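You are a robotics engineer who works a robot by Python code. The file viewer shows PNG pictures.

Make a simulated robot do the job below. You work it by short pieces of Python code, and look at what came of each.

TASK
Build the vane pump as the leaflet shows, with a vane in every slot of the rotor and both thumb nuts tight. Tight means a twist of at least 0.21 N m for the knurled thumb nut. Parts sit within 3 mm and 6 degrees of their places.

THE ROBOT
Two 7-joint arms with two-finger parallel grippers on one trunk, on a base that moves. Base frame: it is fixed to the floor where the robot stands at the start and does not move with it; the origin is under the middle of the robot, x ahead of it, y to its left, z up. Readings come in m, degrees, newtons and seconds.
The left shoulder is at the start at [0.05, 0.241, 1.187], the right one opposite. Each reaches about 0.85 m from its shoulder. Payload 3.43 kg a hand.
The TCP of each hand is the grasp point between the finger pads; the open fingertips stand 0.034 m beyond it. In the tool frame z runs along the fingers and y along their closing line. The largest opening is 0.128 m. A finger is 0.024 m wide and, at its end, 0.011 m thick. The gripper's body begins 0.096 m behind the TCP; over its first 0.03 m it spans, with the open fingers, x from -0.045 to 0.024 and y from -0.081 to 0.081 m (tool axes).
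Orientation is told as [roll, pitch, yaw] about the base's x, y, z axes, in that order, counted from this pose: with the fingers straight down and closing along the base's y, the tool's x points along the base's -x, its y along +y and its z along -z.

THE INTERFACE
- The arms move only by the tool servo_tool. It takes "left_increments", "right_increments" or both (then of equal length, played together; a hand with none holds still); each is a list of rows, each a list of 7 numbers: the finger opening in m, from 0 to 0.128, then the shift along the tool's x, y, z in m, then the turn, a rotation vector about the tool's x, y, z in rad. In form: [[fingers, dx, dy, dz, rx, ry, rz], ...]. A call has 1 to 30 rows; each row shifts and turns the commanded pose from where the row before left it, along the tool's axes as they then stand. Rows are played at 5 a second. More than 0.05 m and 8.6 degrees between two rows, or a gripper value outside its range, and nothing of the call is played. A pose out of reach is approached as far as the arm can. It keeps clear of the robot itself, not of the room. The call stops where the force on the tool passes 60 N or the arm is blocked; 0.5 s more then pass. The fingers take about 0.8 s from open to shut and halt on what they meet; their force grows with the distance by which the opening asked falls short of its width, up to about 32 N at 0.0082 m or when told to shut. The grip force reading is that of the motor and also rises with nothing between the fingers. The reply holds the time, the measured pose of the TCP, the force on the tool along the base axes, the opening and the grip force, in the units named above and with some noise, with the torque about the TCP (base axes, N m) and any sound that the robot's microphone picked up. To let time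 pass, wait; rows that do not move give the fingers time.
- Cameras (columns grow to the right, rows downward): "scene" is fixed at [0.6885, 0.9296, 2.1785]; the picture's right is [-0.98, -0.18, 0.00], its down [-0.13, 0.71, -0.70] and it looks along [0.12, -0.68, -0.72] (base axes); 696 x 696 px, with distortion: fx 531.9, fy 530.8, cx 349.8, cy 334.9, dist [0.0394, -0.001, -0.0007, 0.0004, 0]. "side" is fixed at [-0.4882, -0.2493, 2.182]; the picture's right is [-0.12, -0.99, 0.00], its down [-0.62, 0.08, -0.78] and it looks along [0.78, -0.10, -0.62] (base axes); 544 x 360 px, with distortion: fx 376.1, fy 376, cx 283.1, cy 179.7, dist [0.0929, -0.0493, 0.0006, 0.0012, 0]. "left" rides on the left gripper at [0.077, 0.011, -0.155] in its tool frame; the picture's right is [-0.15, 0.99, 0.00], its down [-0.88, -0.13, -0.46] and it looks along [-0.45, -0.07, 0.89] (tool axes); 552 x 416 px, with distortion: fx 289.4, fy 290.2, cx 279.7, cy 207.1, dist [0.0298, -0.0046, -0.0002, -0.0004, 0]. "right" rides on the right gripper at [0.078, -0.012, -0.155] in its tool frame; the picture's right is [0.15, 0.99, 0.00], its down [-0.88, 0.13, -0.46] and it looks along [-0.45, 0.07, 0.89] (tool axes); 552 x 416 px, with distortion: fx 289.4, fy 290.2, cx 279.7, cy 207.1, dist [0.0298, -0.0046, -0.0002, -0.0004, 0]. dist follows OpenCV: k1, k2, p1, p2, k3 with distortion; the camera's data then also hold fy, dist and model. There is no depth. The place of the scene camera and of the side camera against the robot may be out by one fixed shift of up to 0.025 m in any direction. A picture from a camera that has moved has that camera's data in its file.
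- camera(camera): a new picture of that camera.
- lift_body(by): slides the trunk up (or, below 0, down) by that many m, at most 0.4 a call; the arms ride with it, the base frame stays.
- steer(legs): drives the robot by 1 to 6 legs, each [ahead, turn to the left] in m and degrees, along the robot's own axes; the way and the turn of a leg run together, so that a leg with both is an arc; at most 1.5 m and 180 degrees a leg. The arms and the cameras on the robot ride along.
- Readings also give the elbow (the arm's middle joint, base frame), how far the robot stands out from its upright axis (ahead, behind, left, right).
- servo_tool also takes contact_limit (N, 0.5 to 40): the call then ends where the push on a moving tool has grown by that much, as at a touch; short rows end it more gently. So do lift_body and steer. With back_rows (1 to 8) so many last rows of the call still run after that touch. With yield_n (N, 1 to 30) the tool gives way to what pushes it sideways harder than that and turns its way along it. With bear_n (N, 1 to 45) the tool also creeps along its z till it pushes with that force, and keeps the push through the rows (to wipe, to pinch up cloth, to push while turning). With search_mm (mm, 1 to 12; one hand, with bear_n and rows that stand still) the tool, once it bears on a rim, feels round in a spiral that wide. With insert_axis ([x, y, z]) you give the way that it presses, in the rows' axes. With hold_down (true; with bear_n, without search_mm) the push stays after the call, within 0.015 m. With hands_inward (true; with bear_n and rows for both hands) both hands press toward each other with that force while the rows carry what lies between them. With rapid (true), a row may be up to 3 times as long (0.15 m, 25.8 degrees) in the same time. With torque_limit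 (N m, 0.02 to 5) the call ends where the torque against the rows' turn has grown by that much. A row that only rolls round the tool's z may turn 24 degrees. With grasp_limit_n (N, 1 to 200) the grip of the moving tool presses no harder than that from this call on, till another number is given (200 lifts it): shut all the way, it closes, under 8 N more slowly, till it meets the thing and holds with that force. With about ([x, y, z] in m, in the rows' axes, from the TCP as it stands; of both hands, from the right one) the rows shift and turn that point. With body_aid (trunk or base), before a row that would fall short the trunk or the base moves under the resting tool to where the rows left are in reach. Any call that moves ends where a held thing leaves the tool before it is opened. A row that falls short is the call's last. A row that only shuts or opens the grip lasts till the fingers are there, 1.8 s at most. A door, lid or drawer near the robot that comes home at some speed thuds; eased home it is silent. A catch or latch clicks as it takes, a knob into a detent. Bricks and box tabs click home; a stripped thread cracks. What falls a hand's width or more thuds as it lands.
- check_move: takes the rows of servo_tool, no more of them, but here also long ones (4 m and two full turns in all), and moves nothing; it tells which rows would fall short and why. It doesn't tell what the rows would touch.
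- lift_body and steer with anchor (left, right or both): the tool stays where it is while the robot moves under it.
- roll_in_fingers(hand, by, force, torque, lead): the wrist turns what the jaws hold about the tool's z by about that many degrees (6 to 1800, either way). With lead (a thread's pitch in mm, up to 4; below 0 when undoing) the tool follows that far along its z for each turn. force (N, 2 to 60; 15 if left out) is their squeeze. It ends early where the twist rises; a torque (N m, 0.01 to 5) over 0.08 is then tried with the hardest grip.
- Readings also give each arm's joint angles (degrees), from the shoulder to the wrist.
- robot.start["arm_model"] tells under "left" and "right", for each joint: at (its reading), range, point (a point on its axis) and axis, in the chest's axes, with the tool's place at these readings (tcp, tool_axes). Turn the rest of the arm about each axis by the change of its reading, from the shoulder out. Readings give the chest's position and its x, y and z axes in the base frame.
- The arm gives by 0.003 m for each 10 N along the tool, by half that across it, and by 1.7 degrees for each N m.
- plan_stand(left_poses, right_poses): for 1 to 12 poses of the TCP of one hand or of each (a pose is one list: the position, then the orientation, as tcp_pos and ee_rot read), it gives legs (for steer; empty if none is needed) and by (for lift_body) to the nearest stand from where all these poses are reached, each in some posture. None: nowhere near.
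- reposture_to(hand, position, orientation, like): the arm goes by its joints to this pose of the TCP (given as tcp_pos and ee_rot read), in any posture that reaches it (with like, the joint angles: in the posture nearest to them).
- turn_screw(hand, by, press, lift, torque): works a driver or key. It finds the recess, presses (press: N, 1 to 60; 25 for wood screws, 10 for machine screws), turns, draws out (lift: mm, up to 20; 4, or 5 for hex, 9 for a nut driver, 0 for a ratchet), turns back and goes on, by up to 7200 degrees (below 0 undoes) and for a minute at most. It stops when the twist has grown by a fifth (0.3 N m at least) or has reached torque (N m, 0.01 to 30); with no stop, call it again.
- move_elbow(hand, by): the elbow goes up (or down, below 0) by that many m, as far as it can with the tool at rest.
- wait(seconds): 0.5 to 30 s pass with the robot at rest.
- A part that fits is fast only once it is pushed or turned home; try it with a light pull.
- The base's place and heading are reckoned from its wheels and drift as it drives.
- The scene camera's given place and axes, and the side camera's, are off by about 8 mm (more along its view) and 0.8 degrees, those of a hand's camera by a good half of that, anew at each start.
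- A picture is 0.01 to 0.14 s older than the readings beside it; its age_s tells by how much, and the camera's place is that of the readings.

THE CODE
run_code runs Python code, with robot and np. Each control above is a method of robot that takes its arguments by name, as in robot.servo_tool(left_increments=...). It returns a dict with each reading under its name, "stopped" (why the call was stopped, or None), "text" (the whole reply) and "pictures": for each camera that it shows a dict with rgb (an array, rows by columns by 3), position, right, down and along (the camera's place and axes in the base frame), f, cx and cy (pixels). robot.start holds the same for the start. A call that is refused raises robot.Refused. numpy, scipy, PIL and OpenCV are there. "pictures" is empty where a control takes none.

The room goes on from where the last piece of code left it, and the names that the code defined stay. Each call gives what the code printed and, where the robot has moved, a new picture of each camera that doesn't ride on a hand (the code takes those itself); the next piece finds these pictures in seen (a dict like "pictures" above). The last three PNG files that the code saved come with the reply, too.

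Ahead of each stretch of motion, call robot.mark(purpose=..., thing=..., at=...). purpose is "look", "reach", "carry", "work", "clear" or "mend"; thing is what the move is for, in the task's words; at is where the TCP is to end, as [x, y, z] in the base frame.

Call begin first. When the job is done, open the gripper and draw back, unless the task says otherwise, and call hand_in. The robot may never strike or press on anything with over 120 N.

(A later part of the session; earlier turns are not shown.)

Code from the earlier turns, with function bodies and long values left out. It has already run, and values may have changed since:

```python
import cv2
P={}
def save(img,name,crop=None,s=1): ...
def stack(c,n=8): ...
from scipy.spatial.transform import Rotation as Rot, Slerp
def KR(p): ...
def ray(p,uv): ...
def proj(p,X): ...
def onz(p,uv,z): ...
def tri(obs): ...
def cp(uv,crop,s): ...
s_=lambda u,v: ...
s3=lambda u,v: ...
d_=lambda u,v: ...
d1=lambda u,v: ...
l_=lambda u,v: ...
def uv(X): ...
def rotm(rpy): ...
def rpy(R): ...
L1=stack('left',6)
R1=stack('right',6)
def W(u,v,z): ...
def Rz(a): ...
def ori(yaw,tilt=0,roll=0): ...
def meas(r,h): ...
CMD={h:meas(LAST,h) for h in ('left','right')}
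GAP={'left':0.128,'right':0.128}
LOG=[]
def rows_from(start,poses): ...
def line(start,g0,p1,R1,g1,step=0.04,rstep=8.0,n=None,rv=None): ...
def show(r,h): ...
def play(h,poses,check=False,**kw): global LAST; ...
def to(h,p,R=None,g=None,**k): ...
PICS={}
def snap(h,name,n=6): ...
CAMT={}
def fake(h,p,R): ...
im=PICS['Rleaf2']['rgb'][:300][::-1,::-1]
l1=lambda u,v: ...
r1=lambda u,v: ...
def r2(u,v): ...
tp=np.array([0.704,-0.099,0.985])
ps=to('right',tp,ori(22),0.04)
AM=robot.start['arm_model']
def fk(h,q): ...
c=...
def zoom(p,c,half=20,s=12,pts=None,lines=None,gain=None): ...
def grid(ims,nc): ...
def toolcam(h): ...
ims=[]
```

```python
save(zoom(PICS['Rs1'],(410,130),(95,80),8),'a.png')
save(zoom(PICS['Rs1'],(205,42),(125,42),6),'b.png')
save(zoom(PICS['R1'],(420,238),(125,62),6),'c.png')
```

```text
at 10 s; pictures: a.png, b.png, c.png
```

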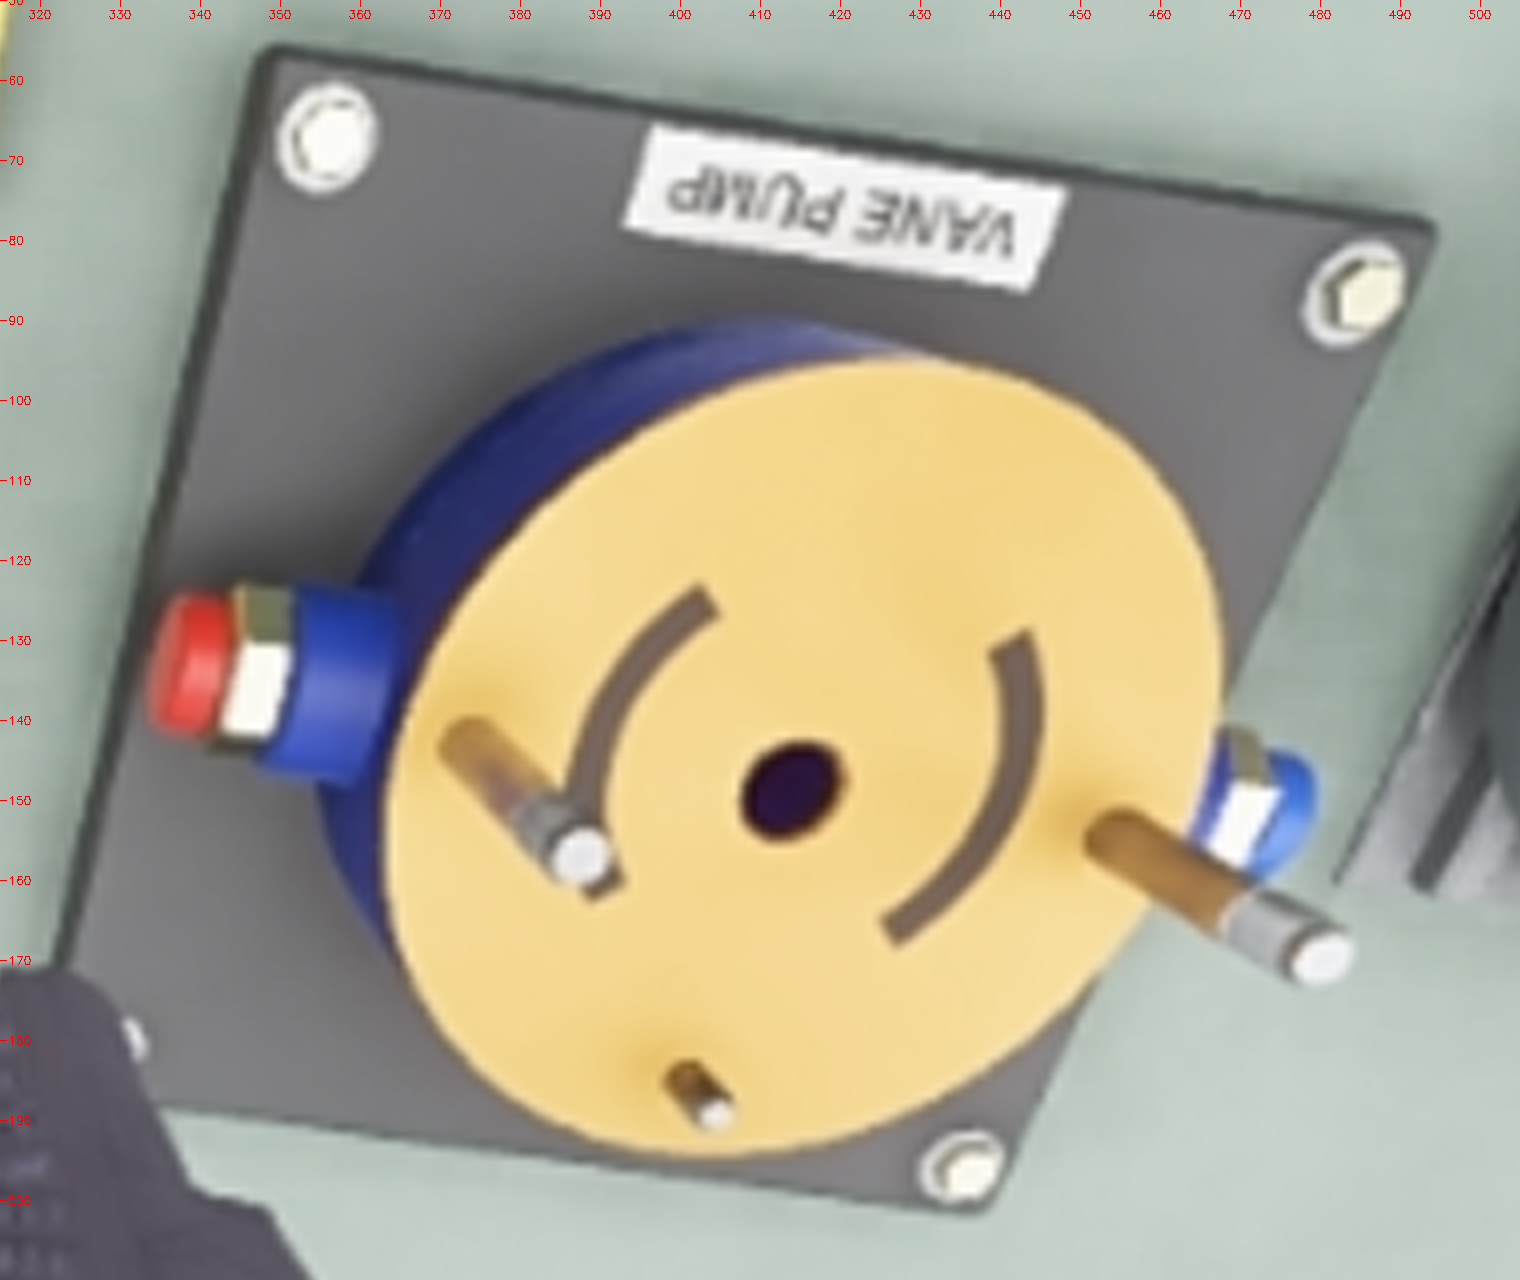

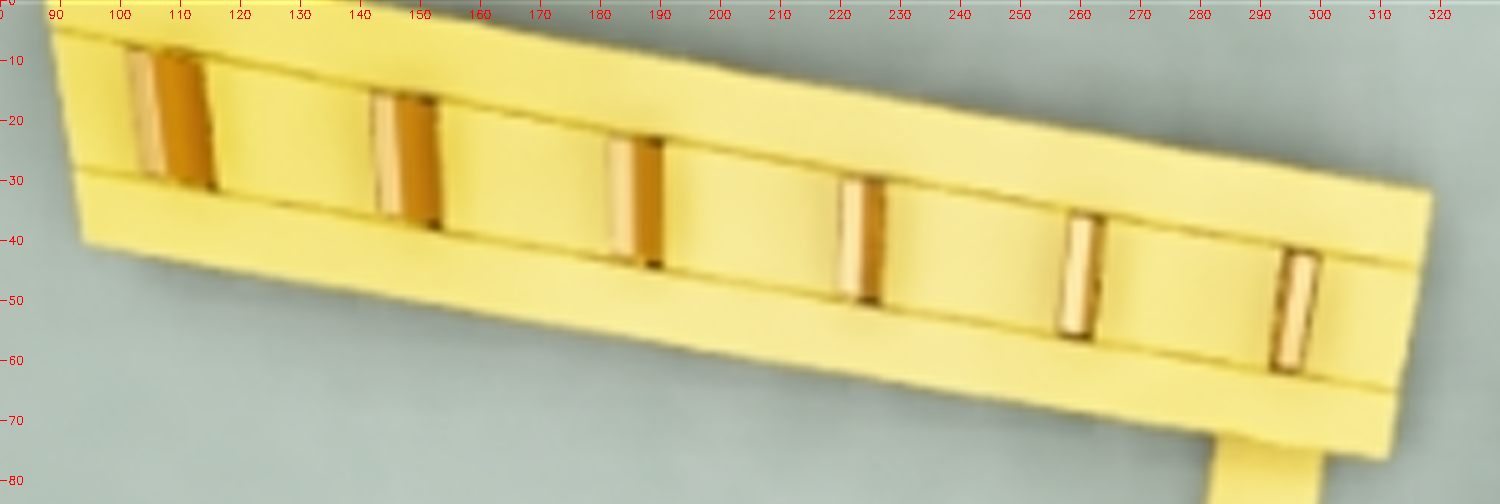

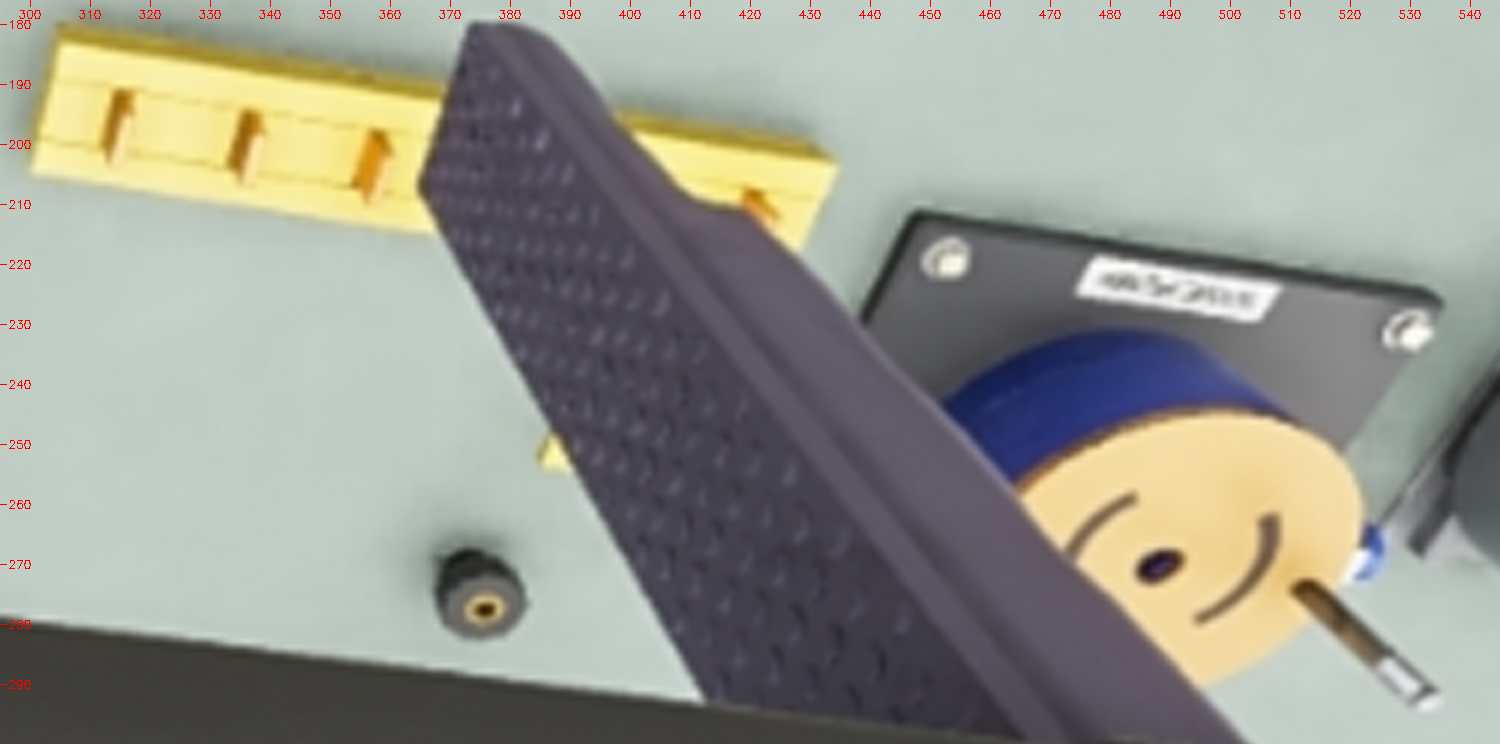

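```python
from scipy.optimize import least_squares
from scipy import ndimage as ndi
import scipy.sparse as sps
def orth(M):
    u,s,vt=np.linalg.svd(M); return u@vt
CAMT['right']=(np.array([0.0766,-0.0118,-0.1555]),orth(np.array([[0.1475,0.989,0],[-0.880,0.1313,-0.456],[-0.451,0.0673,0.890]])))
CAMT['left']=(np.array([0.077,0.0114,-0.1553]),orth(np.array([[-0.1475,0.989,0],[-0.880,-0.1313,-0.456],[-0.451,-0.0673,0.890]])))
G={}; PRI={}
def par(n,v,s): G[n]=float(v); PRI[n]=(float(v),float(s))
def par3(n,v,s):
    for k,x,y in zip('xyz',v,np.broadcast_to(s,3)): par(n+k,x,y)
def g3(G,n): return np.array([G[n+'x'],G[n+'y'],G[n+'z']])
for h in ('left','right'):
    par3(h+'_t',[0,0,0],[0.004,0.004,0.008]); par3(h+'_r',[0,0,0],np.radians(0.5)); par(h+'_f',0,0.004); par(h+'_cx',0,1.0); par(h+'_cy',0,1.0)
def rod(v): return cv2.Rodrigues(np.asarray(v,float))[0]
def ext(G,h):
    t,Rc=CAMT[h]; return t+Rc.T@g3(G,h+'_t'), rod(g3(G,h+'_r'))@Rc
DIST=P['left']['dist']
def pj_tool(G,h,Xt):
    t,Rc=ext(G,h); Xc=(np.atleast_2d(Xt)-t)@Rc.T
    x=Xc[:,0]/Xc[:,2];y=Xc[:,1]/Xc[:,2];r2=x*x+y*y;k1,k2,p1,p2,_=DIST
    d=1+k1*r2+k2*r2*r2; s=1+G[h+'_f']
    return np.c_[289.4*s*(x*d+2*p1*x*y+p2*(r2+2*x*x))+279.7+G[h+'_cx'],290.2*s*(y*d+p1*(r2+2*y*y)+2*p2*x*y)+207.1+G[h+'_cy']]
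VD={}
def prior_pose(n):
    p=PICS[n]
    if 'prior' not in p:
        K,Rc,C,d=KR(p); t,Rt=CAMT[p['hand']]
        R=orth(Rc.T@Rt+p['meas'][1]); p['prior']=(0.5*(C-R@t)+0.5*p['meas'][0],R)
    return p['prior']
def vpose(n,d=None):
    p,R=prior_pose(n); d=VD.get(n,np.zeros(6)) if d is None else d
    return p+d[:3],rod(d[3:])@R
def pj(n,X,G_=None,d=None):
    p,R=vpose(n,d); return pj_tool(G_ or G,PICS[n]['hand'],(np.atleast_2d(X)-p)@R)
def cam(n,tool=False):
    h=PICS[n]['hand']; p,R=(np.zeros(3),np.eye(3)) if tool else vpose(n); t,Rc=ext(G,h); Rw=Rc@R.T; s=1+G[h+'_f']
    return dict(rgb=PICS[n]['rgb'],position=p+R@t,right=Rw[0],down=Rw[1],along=Rw[2],f=289.4*s,fy=290.2*s,cx=279.7+G[h+'_cx'],cy=207.1+G[h+'_cy'],dist=DIST)
OBS={}  # view -> {key: dict(fn,uv,n,sig,tool)}
def addpt(v,key,fn,uv_,sig=0.25,tool=False): OBS.setdefault(v,{})[key]=dict(fn=fn,uv=np.atleast_2d(np.array(uv_,float)),n=None,sig=sig,tool=tool)
def ores(v,o,G_,d):
    X=o['fn'](G_)
    e=(pj_tool(G_,PICS[v]['hand'],X) if o['tool'] else pj(v,X,G_,d))-o['uv']
    return e.ravel() if o['n'] is None else (e*o['n']).sum(1)
VS=np.array([0.0005]*3+[np.radians(0.06)]*3)
def vres(v,G_,d): return np.concatenate([ores(v,o,G_,d)/o['sig'] for o in OBS[v].values()]+[d/PICS[v].get('vs',VS)])
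class Tr(dict):
    def __getitem__(s,k): s.used.add(k); return dict.__getitem__(s,k)
EXTRA={}
def solve(it=6,views=None,free=None,quiet=False):
    global COV,CIDX
    views=views or list(OBS); used={}
    for v in views:
        VD.setdefault(v,np.zeros(6)); t=Tr(G); t.used=set(); vres(v,t,VD[v]); used[v]=[k for k in t.used if free is None or k in free]
    eu={}
    for k,f in EXTRA.items():
        t=Tr(G); t.used=set(); f(t); eu[k]=[k for k in t.used if free is None or k in free]
    names=sorted(set(sum(used.values(),[])+sum(eu.values(),[]))); idx={k:i for i,k in enumerate(names)}; N=len(names)+6*len(views)
    for _ in range(it):
        H=np.zeros((N,N));b=np.zeros(N);cost=0;m=0
        for k in names: H[idx[k],idx[k]]+=1/PRI[k][1]**2; b[idx[k]]+=(G[k]-PRI[k][0])/PRI[k][1]**2
        for j,v in enumerate(views):
            r0=vres(v,G,VD[v]);J=[]
            for k in used[v]:
                G2=dict(G);G2[k]+=1e-6;J.append((vres(v,G2,VD[v])-r0)/1e-6)
            for i in range(6):
                d=VD[v].copy();d[i]+=1e-6;J.append((vres(v,G,d)-r0)/1e-6)
            J=np.array(J).T; w=1/(1+(r0/2.5)**2); w[-6:]=1; ii=[idx[k] for k in used[v]]+[len(names)+6*j+i for i in range(6)]
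            H[np.ix_(ii,ii)]+=J.T@(J*w[:,None]); b[ii]+=J.T@(w*r0); cost+=(w*r0**2).sum(); m+=len(r0)
        for e,f in EXTRA.items():
            if not eu[e]: continue
            r0=np.atleast_1d(f(G));J=[]
            for k in eu[e]:
                G2=dict(G);G2[k]+=1e-6;J.append((np.atleast_1d(f(G2))-r0)/1e-6)
            J=np.array(J).T; ii=[idx[k] for k in eu[e]]; H[np.ix_(ii,ii)]+=J.T@J; b[ii]+=J.T@r0
        dx=-np.linalg.solve(H,b)
        for k in names: G[k]+=dx[idx[k]]
        for j,v in enumerate(views): VD[v]=VD[v]+dx[len(names)+6*j:len(names)+6*j+6]
    COV=np.linalg.inv(H); CIDX=idx
    if not quiet: print('cost',round(cost,1),'n',m)
def rep(*pre):
    o=[]
    for k in G:
        if k in CIDX and k.startswith(pre):
            s=np.sqrt(COV[CIDX[k],CIDX[k]])
            f=180/np.pi if (k[-3:-1]=='_r' or k.endswith(('yaw','ang'))) else 1 if k.endswith(('_cx','_cy')) else 1000
            o.append(f'{k}={G[k]*f:.2f}±{s*f:.2f}')
    print('  '.join(o))
def resrep(views=None):
    for v in views or OBS:
        print(v,'d',np.round(VD[v][:3]*1000,2),np.round(np.degrees(VD[v][3:]),2),{k:round(float(np.sqrt(np.mean(ores(v,o,G,VD[v])**2))),2) for k,o in OBS[v].items()})
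def fr(G,n,X):
    X=np.atleast_2d(np.array(X,float)); c,s=np.cos(G[n+'yaw']),np.sin(G[n+'yaw'])
    return np.c_[c*X[:,0]-s*X[:,1]+G[n+'x'],s*X[:,0]+c*X[:,1]+G[n+'y'],X[:,2]+G[n+'z']]
par3('P',[0.646,0.018,0.842],0.03); par('Pyaw',np.radians(22),0.2)
par('Pe',-0.004,0.005); par('Pzb',-0.042,0.02); par('Psx',0.064,0.02); par('Psy',0.071,0.02); par('Psx0',-0.004,0.01)
par('Pl0',-0.073,0.02);par('Pl1',-0.058,0.02);par('Plw',0.028,0.02)
par('Pd',0.043,0.01);par('Pdx',0,0.005);par('Ph',0.042,0.02);par('Pdow',0.04,0.01);par('Pdowh',0.012,0.01)
par3('K',[0.665,-0.215,0.81],0.03);par('Kyaw',np.radians(22),0.2);par('Kw',0.02,0.01);par('Kl',0.11,0.02);par('Kp',0.036,0.005);par('Kh',0.012,0.01);par('Kvw',0.009,0.003)
par3('S',[0.707,-0.095,0.895],0.03);par3('N1',[0.78,-0.095,0.81],0.03)
par('Fg',0,0.001);par('Fw',0.012,0.0005);par('Fz',0.034,0.0004)
FE={'hole':lambda G:fr(G,'P',[0,0,0]),
 'scNL':lambda G:fr(G,'P',[G['Psx0']-G['Psx'],G['Psy'],G['Pzb']+.001]),'scNR':lambda G:fr(G,'P',[G['Psx0']-G['Psx'],-G['Psy'],G['Pzb']+.001]),
 'scFL':lambda G:fr(G,'P',[G['Psx0']+G['Psx'],G['Psy'],G['Pzb']+.001]),'scFR':lambda G:fr(G,'P',[G['Psx0']+G['Psx'],-G['Psy'],G['Pzb']+.001]),
 'lbNL':lambda G:fr(G,'P',[G['Pl0'],G['Plw'],G['Pzb']]),'lbNR':lambda G:fr(G,'P',[G['Pl0'],-G['Plw'],G['Pzb']]),
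 'lbFL':lambda G:fr(G,'P',[G['Pl1'],G['Plw'],G['Pzb']]),'lbFR':lambda G:fr(G,'P',[G['Pl1'],-G['Plw'],G['Pzb']]),
 'stL':lambda G:fr(G,'P',[G['Pdx'],G['Pd'],G['Ph']]),'stR':lambda G:fr(G,'P',[G['Pdx'],-G['Pd'],G['Ph']]),
 'sbL':lambda G:fr(G,'P',[G['Pdx'],G['Pd'],0]),'sbR':lambda G:fr(G,'P',[G['Pdx'],-G['Pd'],0]),
 'dow':lambda G:fr(G,'P',[G['Pdow'],0,G['Pdowh']]),
 'kNL':lambda G:fr(G,'K',[-G['Kw'],G['Kl'],0]),'kNR':lambda G:fr(G,'K',[-G['Kw'],-G['Kl'],0]),'kFL':lambda G:fr(G,'K',[G['Kw'],G['Kl'],0]),'kFR':lambda G:fr(G,'K',[G['Kw'],-G['Kl'],0]),
 'S':lambda G:g3(G,'S'),'N1':lambda G:g3(G,'N1')}
for i in range(6): FE['v%d'%(i+1)]=lambda G,i=i:fr(G,'K',[0,(2.5-i)*G['Kp'],G['Kh']])
def zp(c,half,s):
    if np.isscalar(half): half=(half,half)
    return lambda u,v:(int(round(c[0]))-half[0]+u/s,int(round(c[1]))-half[1]+v/s)
def addz(v,z,d,sig=0.25):
    for k,q in d.items(): addpt(v,k,FE[k],z(*q[:2]),q[2] if len(q)>2 else sig)
addz('Rs1',zp((410,130),(95,80),8),dict(hole=(793,790),scNR=(327,138),scNL=(1354,293),scFL=(962,1167),lbNR=(652,124),lbNL=(1068,187),lbFL=(1029,291),lbFR=(622,227),stL=(1322,957),stR=(581,857),sbL=(1118,841,.5),sbR=(469,746,.5),dow=(715,1113)))
addz('Rs1',zp((205,42),(125,42),6),dict(kNL=(1433,191),kFL=(1388,460),kFR=(83,242),v1=(1295,311),v2=(1079,274),v3=(851,238),v4=(622,197),v5=(387,155),v6=(146,112)))
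addz('Rs1',zp((285,140),30,16),dict(S=(469,726)))
addz('R1',zp((420,238),(125,62),6),dict(hole=(1161,566),scNR=(946,259),scNL=(1408,331),lbNR=(1096,257),lbNL=(1283,285),lbFL=(1257,323),lbFR=(1074,294),stL=(1425,699),sbL=(1305,588,.5),kNL=(838,163),kNR=(59,40),kFR=(30,172),N1=(484,608),v6=(116,136,.4),v5=(249,157,.4),v4=(382,178,.4)))
addz('L1',lambda u,v:cp((u,v),(0,150),6),dict(hole=(1171,420),scNL=(1376,136),scNR=(926,197),scFL=(1458,497),stL=(1280,479),dow=(1198,553),lbNL=(1235,132,.4),lbFL=(1243,168,.4),lbNR=(1056,156,.4),kNR=(41,238),kFR=(112,354),kNL=(748,144),v1=(690,228,.4),v2=(574,243,.4),v3=(459,258,.4),v4=(341,273,.4),v5=(224,289,.4),v6=(104,304,.4)))
addz('Rleaf2',lambda u,v:r2(u,v)[1],dict(S=(178,812,.4),N1=(460,691,.4),scFR=(203,698,.4)))
def fing(v,sx,sy,uv_,sig=0.35):
    g=PICS[v]['gap']; addpt(v,'f%d%d'%(sx,sy),lambda G:np.array([sx*G['Fw'],sy*(g/2+G['Fg']),G['Fz']]),uv_,sig,True)
fing('R1',1,-1,(194.9,152.6));fing('R1',-1,-1,(194.7,183.8));fing('R1',1,1,(373.3,179.6));fing('R1',-1,1,(364.6,208))
fing('Rleaf2',1,-1,(215.2,155.8));fing('Rleaf2',1,1,(354.8,177));fing('Rleaf2',-1,1,(347,205.5),.6)
fing('Rs1',1,-1,(257.6,162.1));fing('Rs1',1,1,(314.6,171.6));fing('Rs1',-1,1,(308.5,200.5),.6)
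solve(8);rep('right','left');rep('P');rep('K','S','N','F');resrep()
```

```text
cost 50.7 n 164
left_tx=-2.28±2.08  left_ty=3.09±2.26  left_tz=-2.61±2.81  left_rx=-0.24±0.26  left_ry=-0.08±0.17  left_rz=-0.36±0.11  left_f=-0.03±3.85  left_cx=0.28±0.87  left_cy=-0.24±0.93  right_tx=-4.08±0.61  right_ty=-0.98±0.68  right_tz=-9.92±1.20  right_rx=0.70±0.18  right_ry=-0.38±0.12  right_rz=0.49±0.08  right_f=-1.99±3.44  right_cx=-0.28±0.74  right_cy=0.56±0.87
Px=639.47±0.74  Py=17.12±0.94  Pz=854.86±1.47  Pyaw=22.85±0.11  Pzb=-43.84±0.43  Psx=64.70±0.25  Psy=70.03±0.28  Psx0=-0.12±0.31  Pl0=-72.08±0.38  Pl1=-59.63±0.36  Plw=28.08±0.15  Pd=42.95±0.22  Pdx=0.33±0.28  Ph=43.99±0.44  Pdow=41.09±0.39  Pdowh=10.75±0.58
Kx=662.66±0.76  Ky=-217.24±0.57  Kz=815.27±1.52  Kyaw=22.93±0.10  Kw=19.95±0.12  Kl=109.99±0.33  Kp=36.20±0.12  Kh=12.00±0.40  Sx=702.01±0.66  Sy=-102.81±0.67  Sz=902.99±1.49  N1x=771.59±1.04  N1y=-104.39±1.32  N1z=821.48±2.45  Fg=1.00±0.23  Fw=11.87±0.11  Fz=34.00±0.39
Rs1 d [ 0.35  0.12 -0.16] [-0.02 -0.02  0.05] {'hole': 0.12, 'scNR': 0.13, 'scNL': 0.1, 'scFL': 0.19, 'lbNR': 0.12, 'lbNL': 0.1, 'lbFL': 0.06, 'lbFR': 0.16, 'stL': 0.1, 'stR': 0.23, 'sbL': 0.43, 'sbR': 0.11, 'dow': 0.02, 'kNL': 0.06, 'kFL': 0.31, 'kFR': 0.24, 'v1': 0.39, 'v2': 0.2, 'v3': 0.24, 'v4': 0.08, 'v5': 0.08, 'v6': 0.05, 'S': 0.15, 'f1-1': 0.17, 'f11': 0.43, 'f-11': 0.44}
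R1 d [-0.28  0.1   0.16] [ 0.02  0.02 -0.01] {'hole': 0.08, 'scNR': 0.08, 'scNL': 0.16, 'lbNR': 0.04, 'lbNL': 0.2, 'lbFL': 0.18, 'lbFR': 0.1, 'stL': 0.37, 'sbL': 0.22, 'kNL': 0.09, 'kNR': 0.06, 'kFR': 0.16, 'N1': 0.01, 'v6': 0.32, 'v5': 0.08, 'v4': 0.33, 'f1-1': 0.16, 'f-1-1': 0.23, 'f11': 0.23, 'f-11': 0.43}
L1 d [ 0.05 -0.02  0.03] [ 0.    0.01 -0.  ] {'hole': 0.07, 'scNL': 0.21, 'scNR': 0.09, 'scFL': 0.06, 'stL': 0.16, 'dow': 0.03, 'lbNL': 0.14, 'lbFL': 0.25, 'lbNR': 0.28, 'kNR': 0.14, 'kFR': 0.18, 'kNL': 0.12, 'v1': 0.13, 'v2': 0.08, 'v3': 0.31, 'v4': 0.22, 'v5': 0.13, 'v6': 0.36}
Rleaf2 d [-0.11 -0.19 -0.05] [ 0.   -0.01 -0.  ] {'S': 0.26, 'N1': 0.01, 'scFR': 0.33, 'f1-1': 0.03, 'f11': 0.22, 'f-11': 0.38}
at 10 s; pictures: none, as the robot has not moved
```

```python
def zon(c,uv_,xy):
    C,v=ray(c,uv_); t=(np.array(xy[:2])-C[:2])@v[:2]/(v[:2]@v[:2]); return C+v*t
S=g3(G,'S')
print('hex top',zon(cam('Rs1'),(284.2,140.3),S),'holder top',zon(cam('Rs1'),(284,132.7),S),'base',zon(cam('Rs1'),(284,128.7),S))
def rebase(n): CMD[PICS[n]['hand']]=vpose(n)
rebase('Rs1')
tp=np.array([S[0],S[1],S[2]-0.021+0.034])
robot.mark(purpose='reach',thing='shaft',at=list(tp))
r=play('right',to('right',tp+[0,0,0.035],ori(23),0.034,step=0.02)+line((tp+[0,0,0.035],ori(23)),0.034,tp,ori(23),0.034,step=0.018))
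p=snap('right','Rs2',10)
print(vpose('Rs2')[0],rpy(vpose('Rs2')[1]))
pts=np.vstack([pj('Rs2',f(G)) for f in FE.values()])
save(zoom(p,(400,140),(152,130),5,pts=pts),'a.png')
```

```text
hex top [ 0.7018 -0.1025  0.852 ] holder top [ 0.7018 -0.1025  0.8193] base [ 0.7017 -0.1024  0.7995]
t 11.5 stop: None | pos [ 0.7026 -0.103   0.9139] rot [0.3, -0.1, 22.7] F [0.4, 0.7, 0.1] T [0.0, -0.02, 0.02] gap 0.0341 grip 0.1
   meas-cmd mm [ 0.6 -0.2 -2.1] deg [ 0.32  0.02 -0.3 ] q [72.2, 43.7, -74.5, 107.0, 78.6, -96.2, 61.8] chest [0.2233, -0.1067, 1.1883]
   >> right joints allow a turn about the tool's z of: [110.0, -230.0]
[ 0.7023 -0.1029  0.914 ] [ 0.2731 -0.0728 22.7162]
at 12 s; pictures: scene, side, a.png
```

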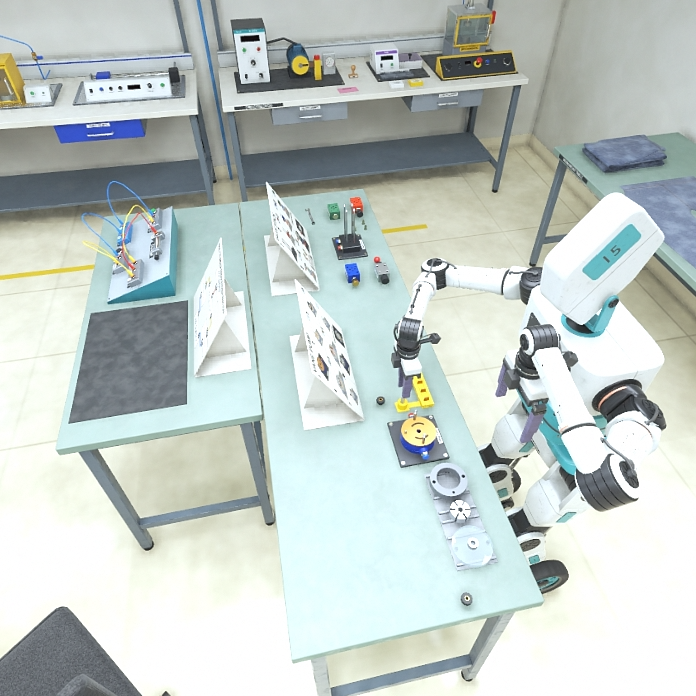

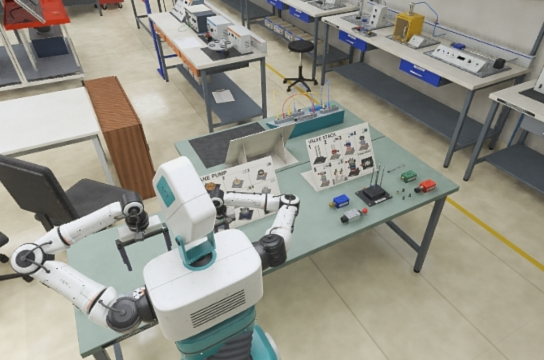

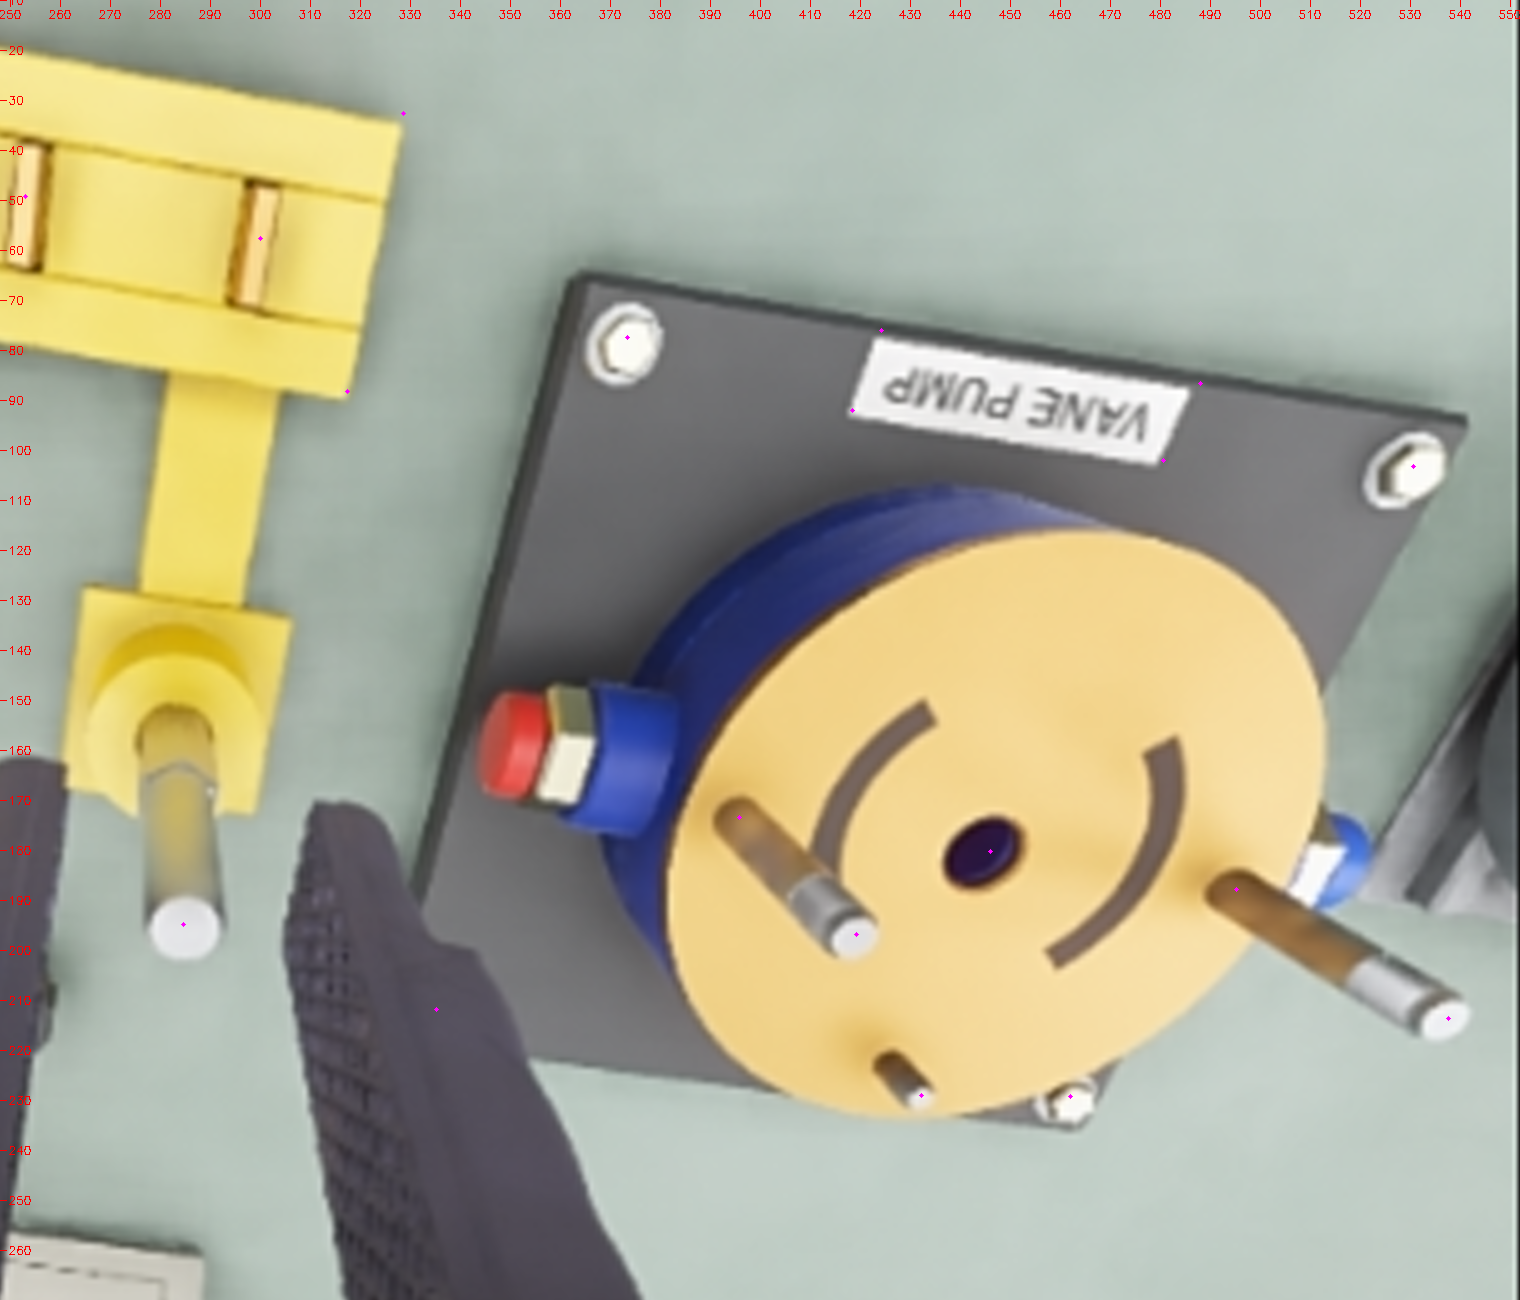

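```python
addz('Rs2',zp((400,140),(152,130),5),dict(hole=(984,853),scNR=(624,344),scNL=(1404,470),scFL=(1066,1101,.5),lbNR=(874,336),lbNL=(1191,388),lbFL=(1157,465),lbFR=(848,415),stL=(1442,1019),stR=(854,938),sbL=(1232,891,.5),sbR=(736,820,.5),dow=(920,1098),kNL=(403,124),kFL=(347,400),v1=(260,245),v2=(27,204),S=(185,928)))
fing('Rs2',1,-1,(261.5,162.7));fing('Rs2',1,1,(310.8,170.3))
solve(5);rep('right');resrep(['Rs2'])
def circ(r,a0=0,a1=360,n=36,c=(0,0,0)):
    a=np.radians(np.linspace(a0,a1,n,endpoint=(a1-a0)<360)); return np.c_[r*np.cos(a),r*np.sin(a),0*a]+np.array(c,float)
def seg(a,b,n=10,m=0.08):
    t=np.linspace(m,1-m,n)[:,None]; return np.array(a,float)*(1-t)+np.array(b,float)*t
def hull_mask(m,pts,grow=0):
    cv2.fillConvexPoly(m,cv2.convexHull(np.round(np.clip(pts,-3000,3000)).astype(np.int32)),1)
def box(x,y,z): return np.array([[a,b,c] for a in x for b in y for c in z],float)
def handmask(v):
    p=PICS[v];h=p['hand'];g=p['gap']/2; m=np.zeros((416,552),np.uint8)
    for s in (-1,1):
        hull_mask(m,pj_tool(G,h,box((-.013,.013),(s*g,s*(g+.0135)),(.035,-.09))))
        hull_mask(m,pj_tool(G,h,np.vstack([box((-.013,.013),(s*g,s*(g+.019)),(-.003,)),box((-.013,.013),(s*g,s*(g+.024)),(-.09,))])))
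    hull_mask(m,np.array([[0,238],[552,305],[552,416],[0,416]]) if h=='right' else np.array([[0,305],[552,236],[552,416],[0,416]]))
    for X in p.get('held',[]): hull_mask(m,pj_tool(G,h,X))
    return m
def edge(v,key,fn,pol,rng=3,occ=(),w=(1/3,1/3,1/3),thr=8,sig=0.25,tool=False,hm=True,grow=3):
    # pol=+1: image gets brighter along the normal (right-hand side of travel in the picture)
    p=PICS[v]; X=fn(G); q=pj_tool(G,p['hand'],X) if tool else pj(v,X)
    closed=np.linalg.norm(X[0]-X[-1])<1.5*np.linalg.norm(X[0]-X[1]) and len(X)>4
    t=(np.roll(q,-1,0)-np.roll(q,1,0)) if closed else np.gradient(q,axis=0)
    t/=np.linalg.norm(t,axis=1)[:,None]; nn=np.c_[-t[:,1],t[:,0]]
    m=handmask(v) if hm else np.zeros((416,552),np.uint8)
    for o in occ: hull_mask(m,pj(v,o))
    m=cv2.dilate(m,np.ones((2*grow+1,2*grow+1),np.uint8))
    I=p['rgb'].astype(float)@np.array(w); s=np.arange(-rng-1,rng+1.01,0.1); keep=[];pts=[]
    Ic=ndi.spline_filter(I,3)
    for i in range(len(q)):
        if not(3<q[i,0]<548 and 3<q[i,1]<412) or m[int(round(q[i,1])),int(round(q[i,0]))]: continue
        pr=np.mean([ndi.map_coordinates(Ic,[q[i,1]+s*nn[i,1]+k*t[i,1],q[i,0]+s*nn[i,0]+k*t[i,0]],order=3,prefilter=False,mode='nearest') for k in (-.7,0,.7)],0)
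        gr=ndi.gaussian_filter1d(pr,4,order=1,mode='nearest')*10; gr=np.abs(gr) if pol==0 else gr*pol
        j=10+np.argmax(gr[10:-10])
        if gr[j]<thr or j<=10 or j>=len(s)-11: continue
        dj=0.5*(gr[j-1]-gr[j+1])/(gr[j-1]-2*gr[j]+gr[j+1])
        keep.append(i);pts.append(q[i]+nn[i]*(s[j]+0.1*dj))
    OBS.setdefault(v,{}).pop(key,None)
    if len(keep)>=2:
        keep=np.array(keep); OBS[v][key]=dict(fn=lambda G,fn=fn,keep=keep:fn(G)[keep],uv=np.array(pts),n=nn[keep],sig=sig,tool=tool)
    return len(keep)
par('PR',0.052,0.005);par('PRx',0,0.005);par('Pa0',0.0255,0.003);par('Pa1',0.0305,0.003);par('Pax',-0.004,0.004);par('Phr',0.006,0.002);par('Pwr',0.006,0.002);par('Pstr',0.003,0.002);par('Sr',0.0045,0.002)
def cyl(c,r,z0,z1): return np.vstack([circ(r,n=20,c=(c[0],c[1],z0)),circ(r,n=20,c=(c[0],c[1],z1))])
def studs(): return [fr(G,'P',cyl((0,s*G['Pd']),0.0045,0,G['Ph'])) for s in (-1,1)]
STAGE={'top':0.0,'shaft':False}
def pump_occ(): return studs()+[fr(G,'P',cyl((0,0),G['PR']+.001,G['Pzb'],STAGE['top'])),fr(G,'P',box((-.014,.014),(-.085,.085),(-.036,-.01)))]+([fr(G,'P',cyl((0,0),0.006,0,0.075))] if STAGE['shaft'] else [])
def poly_edges(v,key,cf,pol,n=(8,8,8,8),**k):
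    for i in range(len(n)):
        if n[i]: edge(v,key+str(i),lambda G,i=i:(lambda c:seg(c[i],c[(i+1)%len(c)],n[i],0.12))(cf(G)),pol,**k)
def base_edges(v,rng=3):
    oc=pump_occ()
    poly_edges(v,'eL',lambda G:fr(G,'P',[[G['Pl0'],-G['Plw'],G['Pzb']],[G['Pl1'],-G['Plw'],G['Pzb']],[G['Pl1'],G['Plw'],G['Pzb']],[G['Pl0'],G['Plw'],G['Pzb']]]),-1,n=(4,10,4,10),rng=rng,occ=oc,thr=25)
    poly_edges(v,'eK',lambda G:fr(G,'K',[[-G['Kw'],-G['Kl'],0],[G['Kw'],-G['Kl'],0],[G['Kw'],G['Kl'],0],[-G['Kw'],G['Kl'],0]]),-1,n=(5,16,5,16),rng=rng,w=(.7,.3,0),occ=oc+[fr(G,'K',box((.018,.06),(.075,.105),(0,-.012)))],thr=15,sig=0.3)
    for s in (-1,1): edge(v,'eSt%d'%s,lambda G,s=s:fr(G,'P',circ(G['Pstr'],n=12,c=(G['Pdx'],s*G['Pd'],G['Ph']))),-1,rng=min(rng,2),w=(0,0,1),thr=15,sig=.35,occ=oc[4:])
def plate_edges(v,rng=3):
    oc=studs()+[fr(G,'P',cyl((G['Pdow'],0),0.0035,0,G['Pdowh']))]+pump_occ()[4:]
    edge(v,'eR',lambda G:fr(G,'P',circ(G['PR'],n=48,c=(G['PRx'],0,0))),-1,rng,oc,w=(.7,.3,0),thr=15)
    if not STAGE['shaft']: edge(v,'eH',lambda G:fr(G,'P',circ(G['Phr'],n=16)),1,rng,oc,thr=20)
    for s in (-1,1):
        edge(v,'eA0%d'%s,lambda G,s=s:fr(G,'P',circ(G['Pa0'],s*80-36,s*80+36,10,c=(G['Pax'],0,0))),-1,rng,oc,thr=20)
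        edge(v,'eA1%d'%s,lambda G,s=s:fr(G,'P',circ(G['Pa1'],s*80-36,s*80+36,10,c=(G['Pax'],0,0))),1,rng,oc,thr=20)
def ovl(v,c,half,s,extra=None,gain=None):
    L=[];pts=[]
    for o in OBS[v].values():
        X=o['fn'](G); q=pj_tool(G,PICS[v]['hand'],X) if o['tool'] else pj(v,X)
        pts.append(q)
    return zoom(PICS[v],c,half,s,pts=np.vstack(pts),lines=extra,gain=gain)
for rng in (4,2):
    for v in ('Rs1','Rs2','R1','L1'): base_edges(v,min(rng,2)); plate_edges(v,rng if v[1]=='s' else 2)
    for v in ('Rs1','Rs2','Rleaf2'): edge(v,'eS',lambda G:circ(G['Sr'],n=16,c=g3(G,'S')),-1,2,w=(0,0,1))
    solve(4)
rep('right','left');rep('P');rep('K','S','N','F');resrep(['Rs1','Rs2'])
p,R=vpose('Rs2'); print(p,rpy(R),'shaft top in tool',R.T@(g3(G,'S')-p))
save(ovl('Rs2',(276,130),(276,130),3),'a.png')
```

```text
cost 76.7 n 210
right_tx=-4.00±0.54  right_ty=-0.76±0.55  right_tz=-10.03±1.06  right_rx=0.66±0.16  right_ry=-0.38±0.10  right_rz=0.47±0.07  right_f=-0.32±3.16  right_cx=-0.21±0.68  right_cy=0.69±0.84
Rs2 d [-0.46 -0.35  0.34] [ 0.02  0.08 -0.02] {'hole': 0.24, 'scNR': 0.03, 'scNL': 0.12, 'scFL': 0.46, 'lbNR': 0.3, 'lbNL': 0.2, 'lbFL': 0.04, 'lbFR': 0.05, 'stL': 0.09, 'stR': 0.13, 'sbL': 0.37, 'sbR': 0.08, 'dow': 0.12, 'kNL': 0.25, 'kFL': 0.26, 'v1': 0.23, 'v2': 0.12, 'S': 0.04, 'f1-1': 0.14, 'f11': 0.09}
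cost 266.8 n 779
cost 267.6 n 774
left_tx=-1.40±1.72  left_ty=3.49±1.68  left_tz=-1.83±2.44  left_rx=-0.29±0.21  left_ry=-0.03±0.12  left_rz=-0.31±0.10  left_f=-0.26±3.81  left_cx=0.19±0.80  left_cy=-0.15±0.88  right_tx=-3.86±0.45  right_ty=-0.82±0.44  right_tz=-9.99±1.02  right_rx=0.57±0.13  right_ry=-0.33±0.08  right_rz=0.49±0.07  right_f=-1.27±2.93  right_cx=-0.30±0.57  right_cy=0.12±0.68
Px=639.89±0.50  Py=17.59±0.67  Pz=853.60±1.09  Pyaw=22.90±0.09  Pzb=-43.64±0.22  Psx=64.87±0.21  Psy=70.00±0.22  Psx0=-0.16±0.18  Pl0=-72.31±0.21  Pl1=-59.84±0.19  Plw=28.10±0.09  Pd=42.94±0.13  Pdx=0.17±0.12  Ph=44.96±0.21  Pdow=40.95±0.23  Pdowh=11.52±0.29  PR=52.04±0.15  PRx=0.01±0.07  Pa0=24.57±0.08  Pa1=29.82±0.10  Pax=-2.43±0.12  Phr=6.48±0.05  Pstr=2.96±0.04
Kx=663.05±0.51  Ky=-216.99±0.41  Kz=814.85±1.16  Kyaw=22.93±0.08  Kw=20.03±0.05  Kl=110.14±0.26  Kp=36.27±0.10  Kh=11.94±0.30  Sx=702.08±0.47  Sy=-102.48±0.45  Sz=902.77±1.08  N1x=771.87±0.82  N1y=-104.56±1.11  N1z=820.91±1.95  Fg=0.99±0.17  Fw=11.89±0.11  Fz=34.02±0.39  Sr=4.69±0.03
Rs1 d [ 0.48  0.59 -0.47] [-0.04 -0.12  0.1 ] {'hole': 0.06, 'scNR': 0.1, 'scNL': 0.06, 'scFL': 0.14, 'lbNR': 0.07, 'lbNL': 0.06, 'lbFL': 0.09, 'lbFR': 0.17, 'stL': 0.16, 'stR': 0.1, 'sbL': 0.61, 'sbR': 0.02, 'dow': 0.1, 'kNL': 0.11, 'kFL': 0.21, 'kFR': 0.14, 'v1': 0.51, 'v2': 0.17, 'v3': 0.26, 'v4': 0.14, 'v5': 0.14, 'v6': 0.12, 'S': 0.03, 'f1-1': 0.13, 'f11': 0.46, 'f-11': 0.46, 'eL0': 0.13, 'eL1': 0.09, 'eL2': 0.09, 'eL3': 0.11, 'eK0': 0.23, 'eK1': 0.08, 'eK2': 0.15, 'eK3': 0.08, 'eSt-1': 0.2, 'eSt1': 0.14, 'eR': 0.1, 'eH': 0.23, 'eA0-1': 0.14, 'eA1-1': 0.16, 'eA01': 0.06, 'eA11': 0.08, 'eS': 0.11}
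Rs2 d [-0.45 -0.41  0.32] [ 0.03  0.1  -0.04] {'hole': 0.19, 'scNR': 0.05, 'scNL': 0.08, 'scFL': 0.49, 'lbNR': 0.25, 'lbNL': 0.14, 'lbFL': 0.1, 'lbFR': 0.12, 'stL': 0.32, 'stR': 0.03, 'sbL': 0.43, 'sbR': 0.11, 'dow': 0.11, 'kNL': 0.22, 'kFL': 0.14, 'v1': 0.39, 'v2': 0.29, 'S': 0.06, 'f1-1': 0.13, 'f11': 0.1, 'eL0': 0.04, 'eL1': 0.12, 'eL2': 0.11, 'eL3': 0.11, 'eK0': 0.1, 'eK1': 0.16, 'eK2': 0.12, 'eK3': 0.15, 'eSt-1': 0.11, 'eSt1': 0.18, 'eR': 0.29, 'eH': 0.4, 'eA0-1': 0.25, 'eA1-1': 0.17, 'eA01': 0.13, 'eA11': 0.2, 'eS': 0.13}
[ 0.7018 -0.1033  0.9143] [ 0.3393  0.0111 22.6808] shaft top in tool [-0.0005  0.0006  0.0116]
at 12 s; pictures: a.png
```

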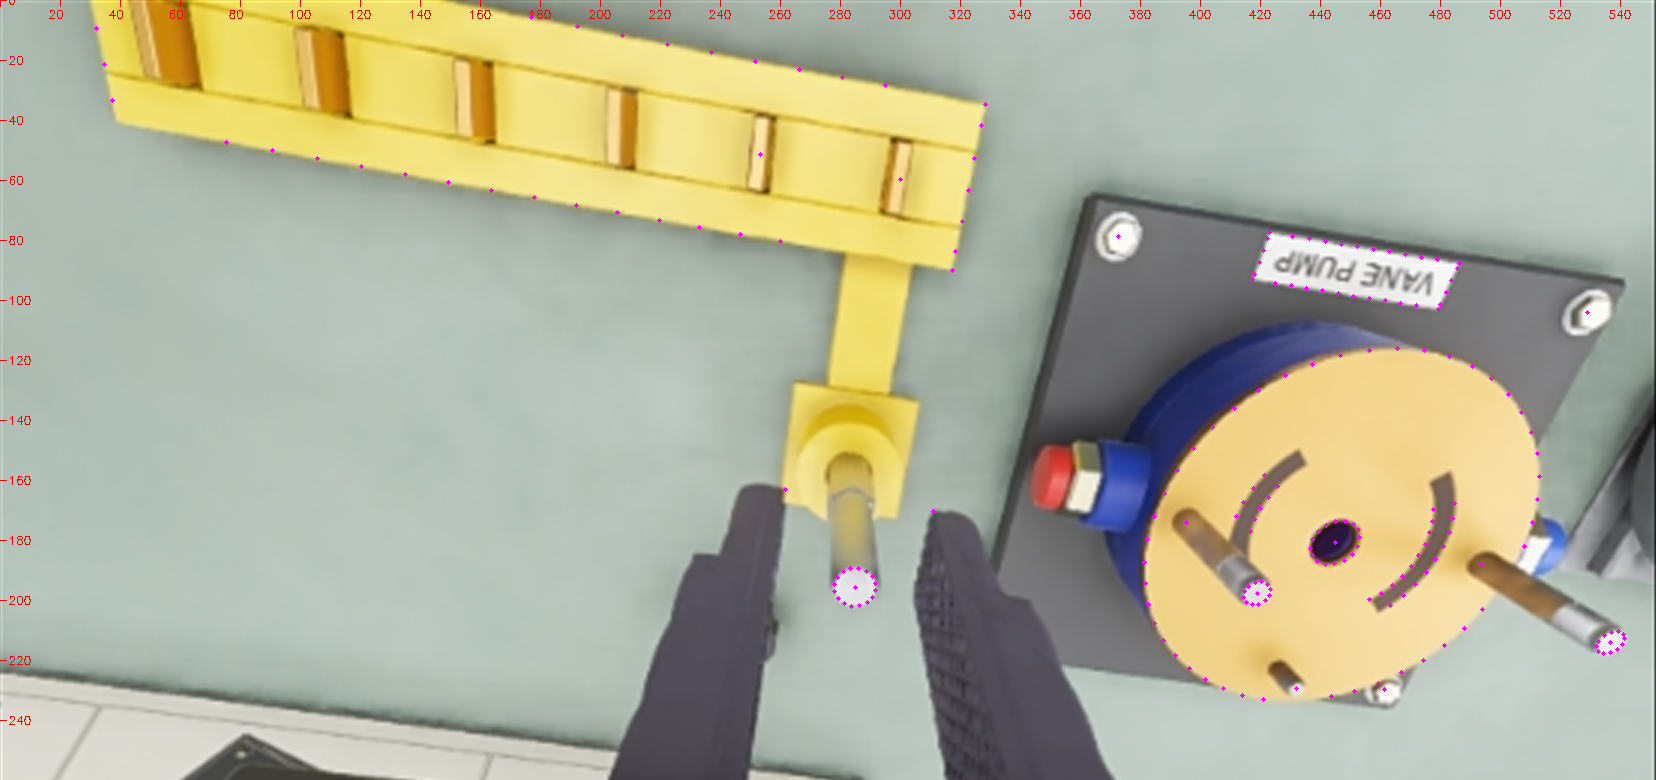

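```python
def path(h,wps,step=0.04,rstep=8.0):
    # wps: list of (pos,R,gap[,step])
    out=[];st=CMD[h];g=GAP[h]
    for w in wps:
        R=st[1] if w[1] is None else w[1]; g1=g if w[2] is None else w[2]
        out+=line(st,g,np.array(w[0],float),R,g1,step=w[3] if len(w)>3 else step,rstep=rstep); st=(np.array(w[0],float),R);g=g1
    return out
def grip(h,g,**k): return play(h,[(g,*CMD[h])],**k)
Z=np.array([0,0,1.])
rebase('Rs2')
r=grip('right',0.0)
snap('right','Rs3',8)
Pc=g3(G,'P'); p0=CMD['right'][0]
tp=np.array([Pc[0],Pc[1],p0[2]+0.066])
if 0.006<r['right_finger_gap']<0.014:
    robot.mark(purpose='carry',thing='shaft',at=[Pc[0],Pc[1],0.935])
    d=tp-p0; d[2]=0
    r=play('right',path('right',[(p0+Z*0.03,None,None,0.012),(p0+Z*0.075+d*0.08,None,None,0.048),(p0+Z*0.108+d*0.3,None,None,0.048),(p0+Z*0.116+d*0.6,None,None,0.048),(p0+Z*0.11+d*0.86,None,None),(tp+Z*0.022,None,None),(tp,None,None,0.012)]))
    snap('right','Rs4',10)
    save(grid([zoom(PICS[n],(285,165),55,7) for n in ('Rs3','Rs4')],2),'a.png')
```

```text
t 12.3 stop: None | pos [ 0.7025 -0.1032  0.914 ] rot [0.2, -0.1, 22.7] F [-0.1, 0.6, 0.5] T [0.01, 0.0, -0.02] gap 0.01 grip 31.9
   meas-cmd mm [ 0.7  0.1 -0.3] deg [-0.09 -0.16  0.02] q [72.2, 43.7, -74.5, 107.1, 78.6, -96.2, 61.8] chest [0.2232, -0.1067, 1.1883]
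   >> right joints allow a turn about the tool's z of: [110.0, -230.0]
t 14.7 stop: None | pos [0.6374 0.0187 0.9811] rot [0.2, -0.1, 22.6] F [0.0, 0.3, -1.1] T [0.01, -0.01, 0.0] gap 0.01 grip 31.4
   meas-cmd mm [-2.5  1.1  0.8] deg [-0.09 -0.16 -0.08] q [86.7, 21.8, -81.0, 99.5, 88.2, -97.9, 78.2] chest [0.2233, -0.1066, 1.1879]
   >> right joints allow a turn about the tool's z of: [90.0, -250.0]
at 15 s; pictures: scene, side, a.png
```

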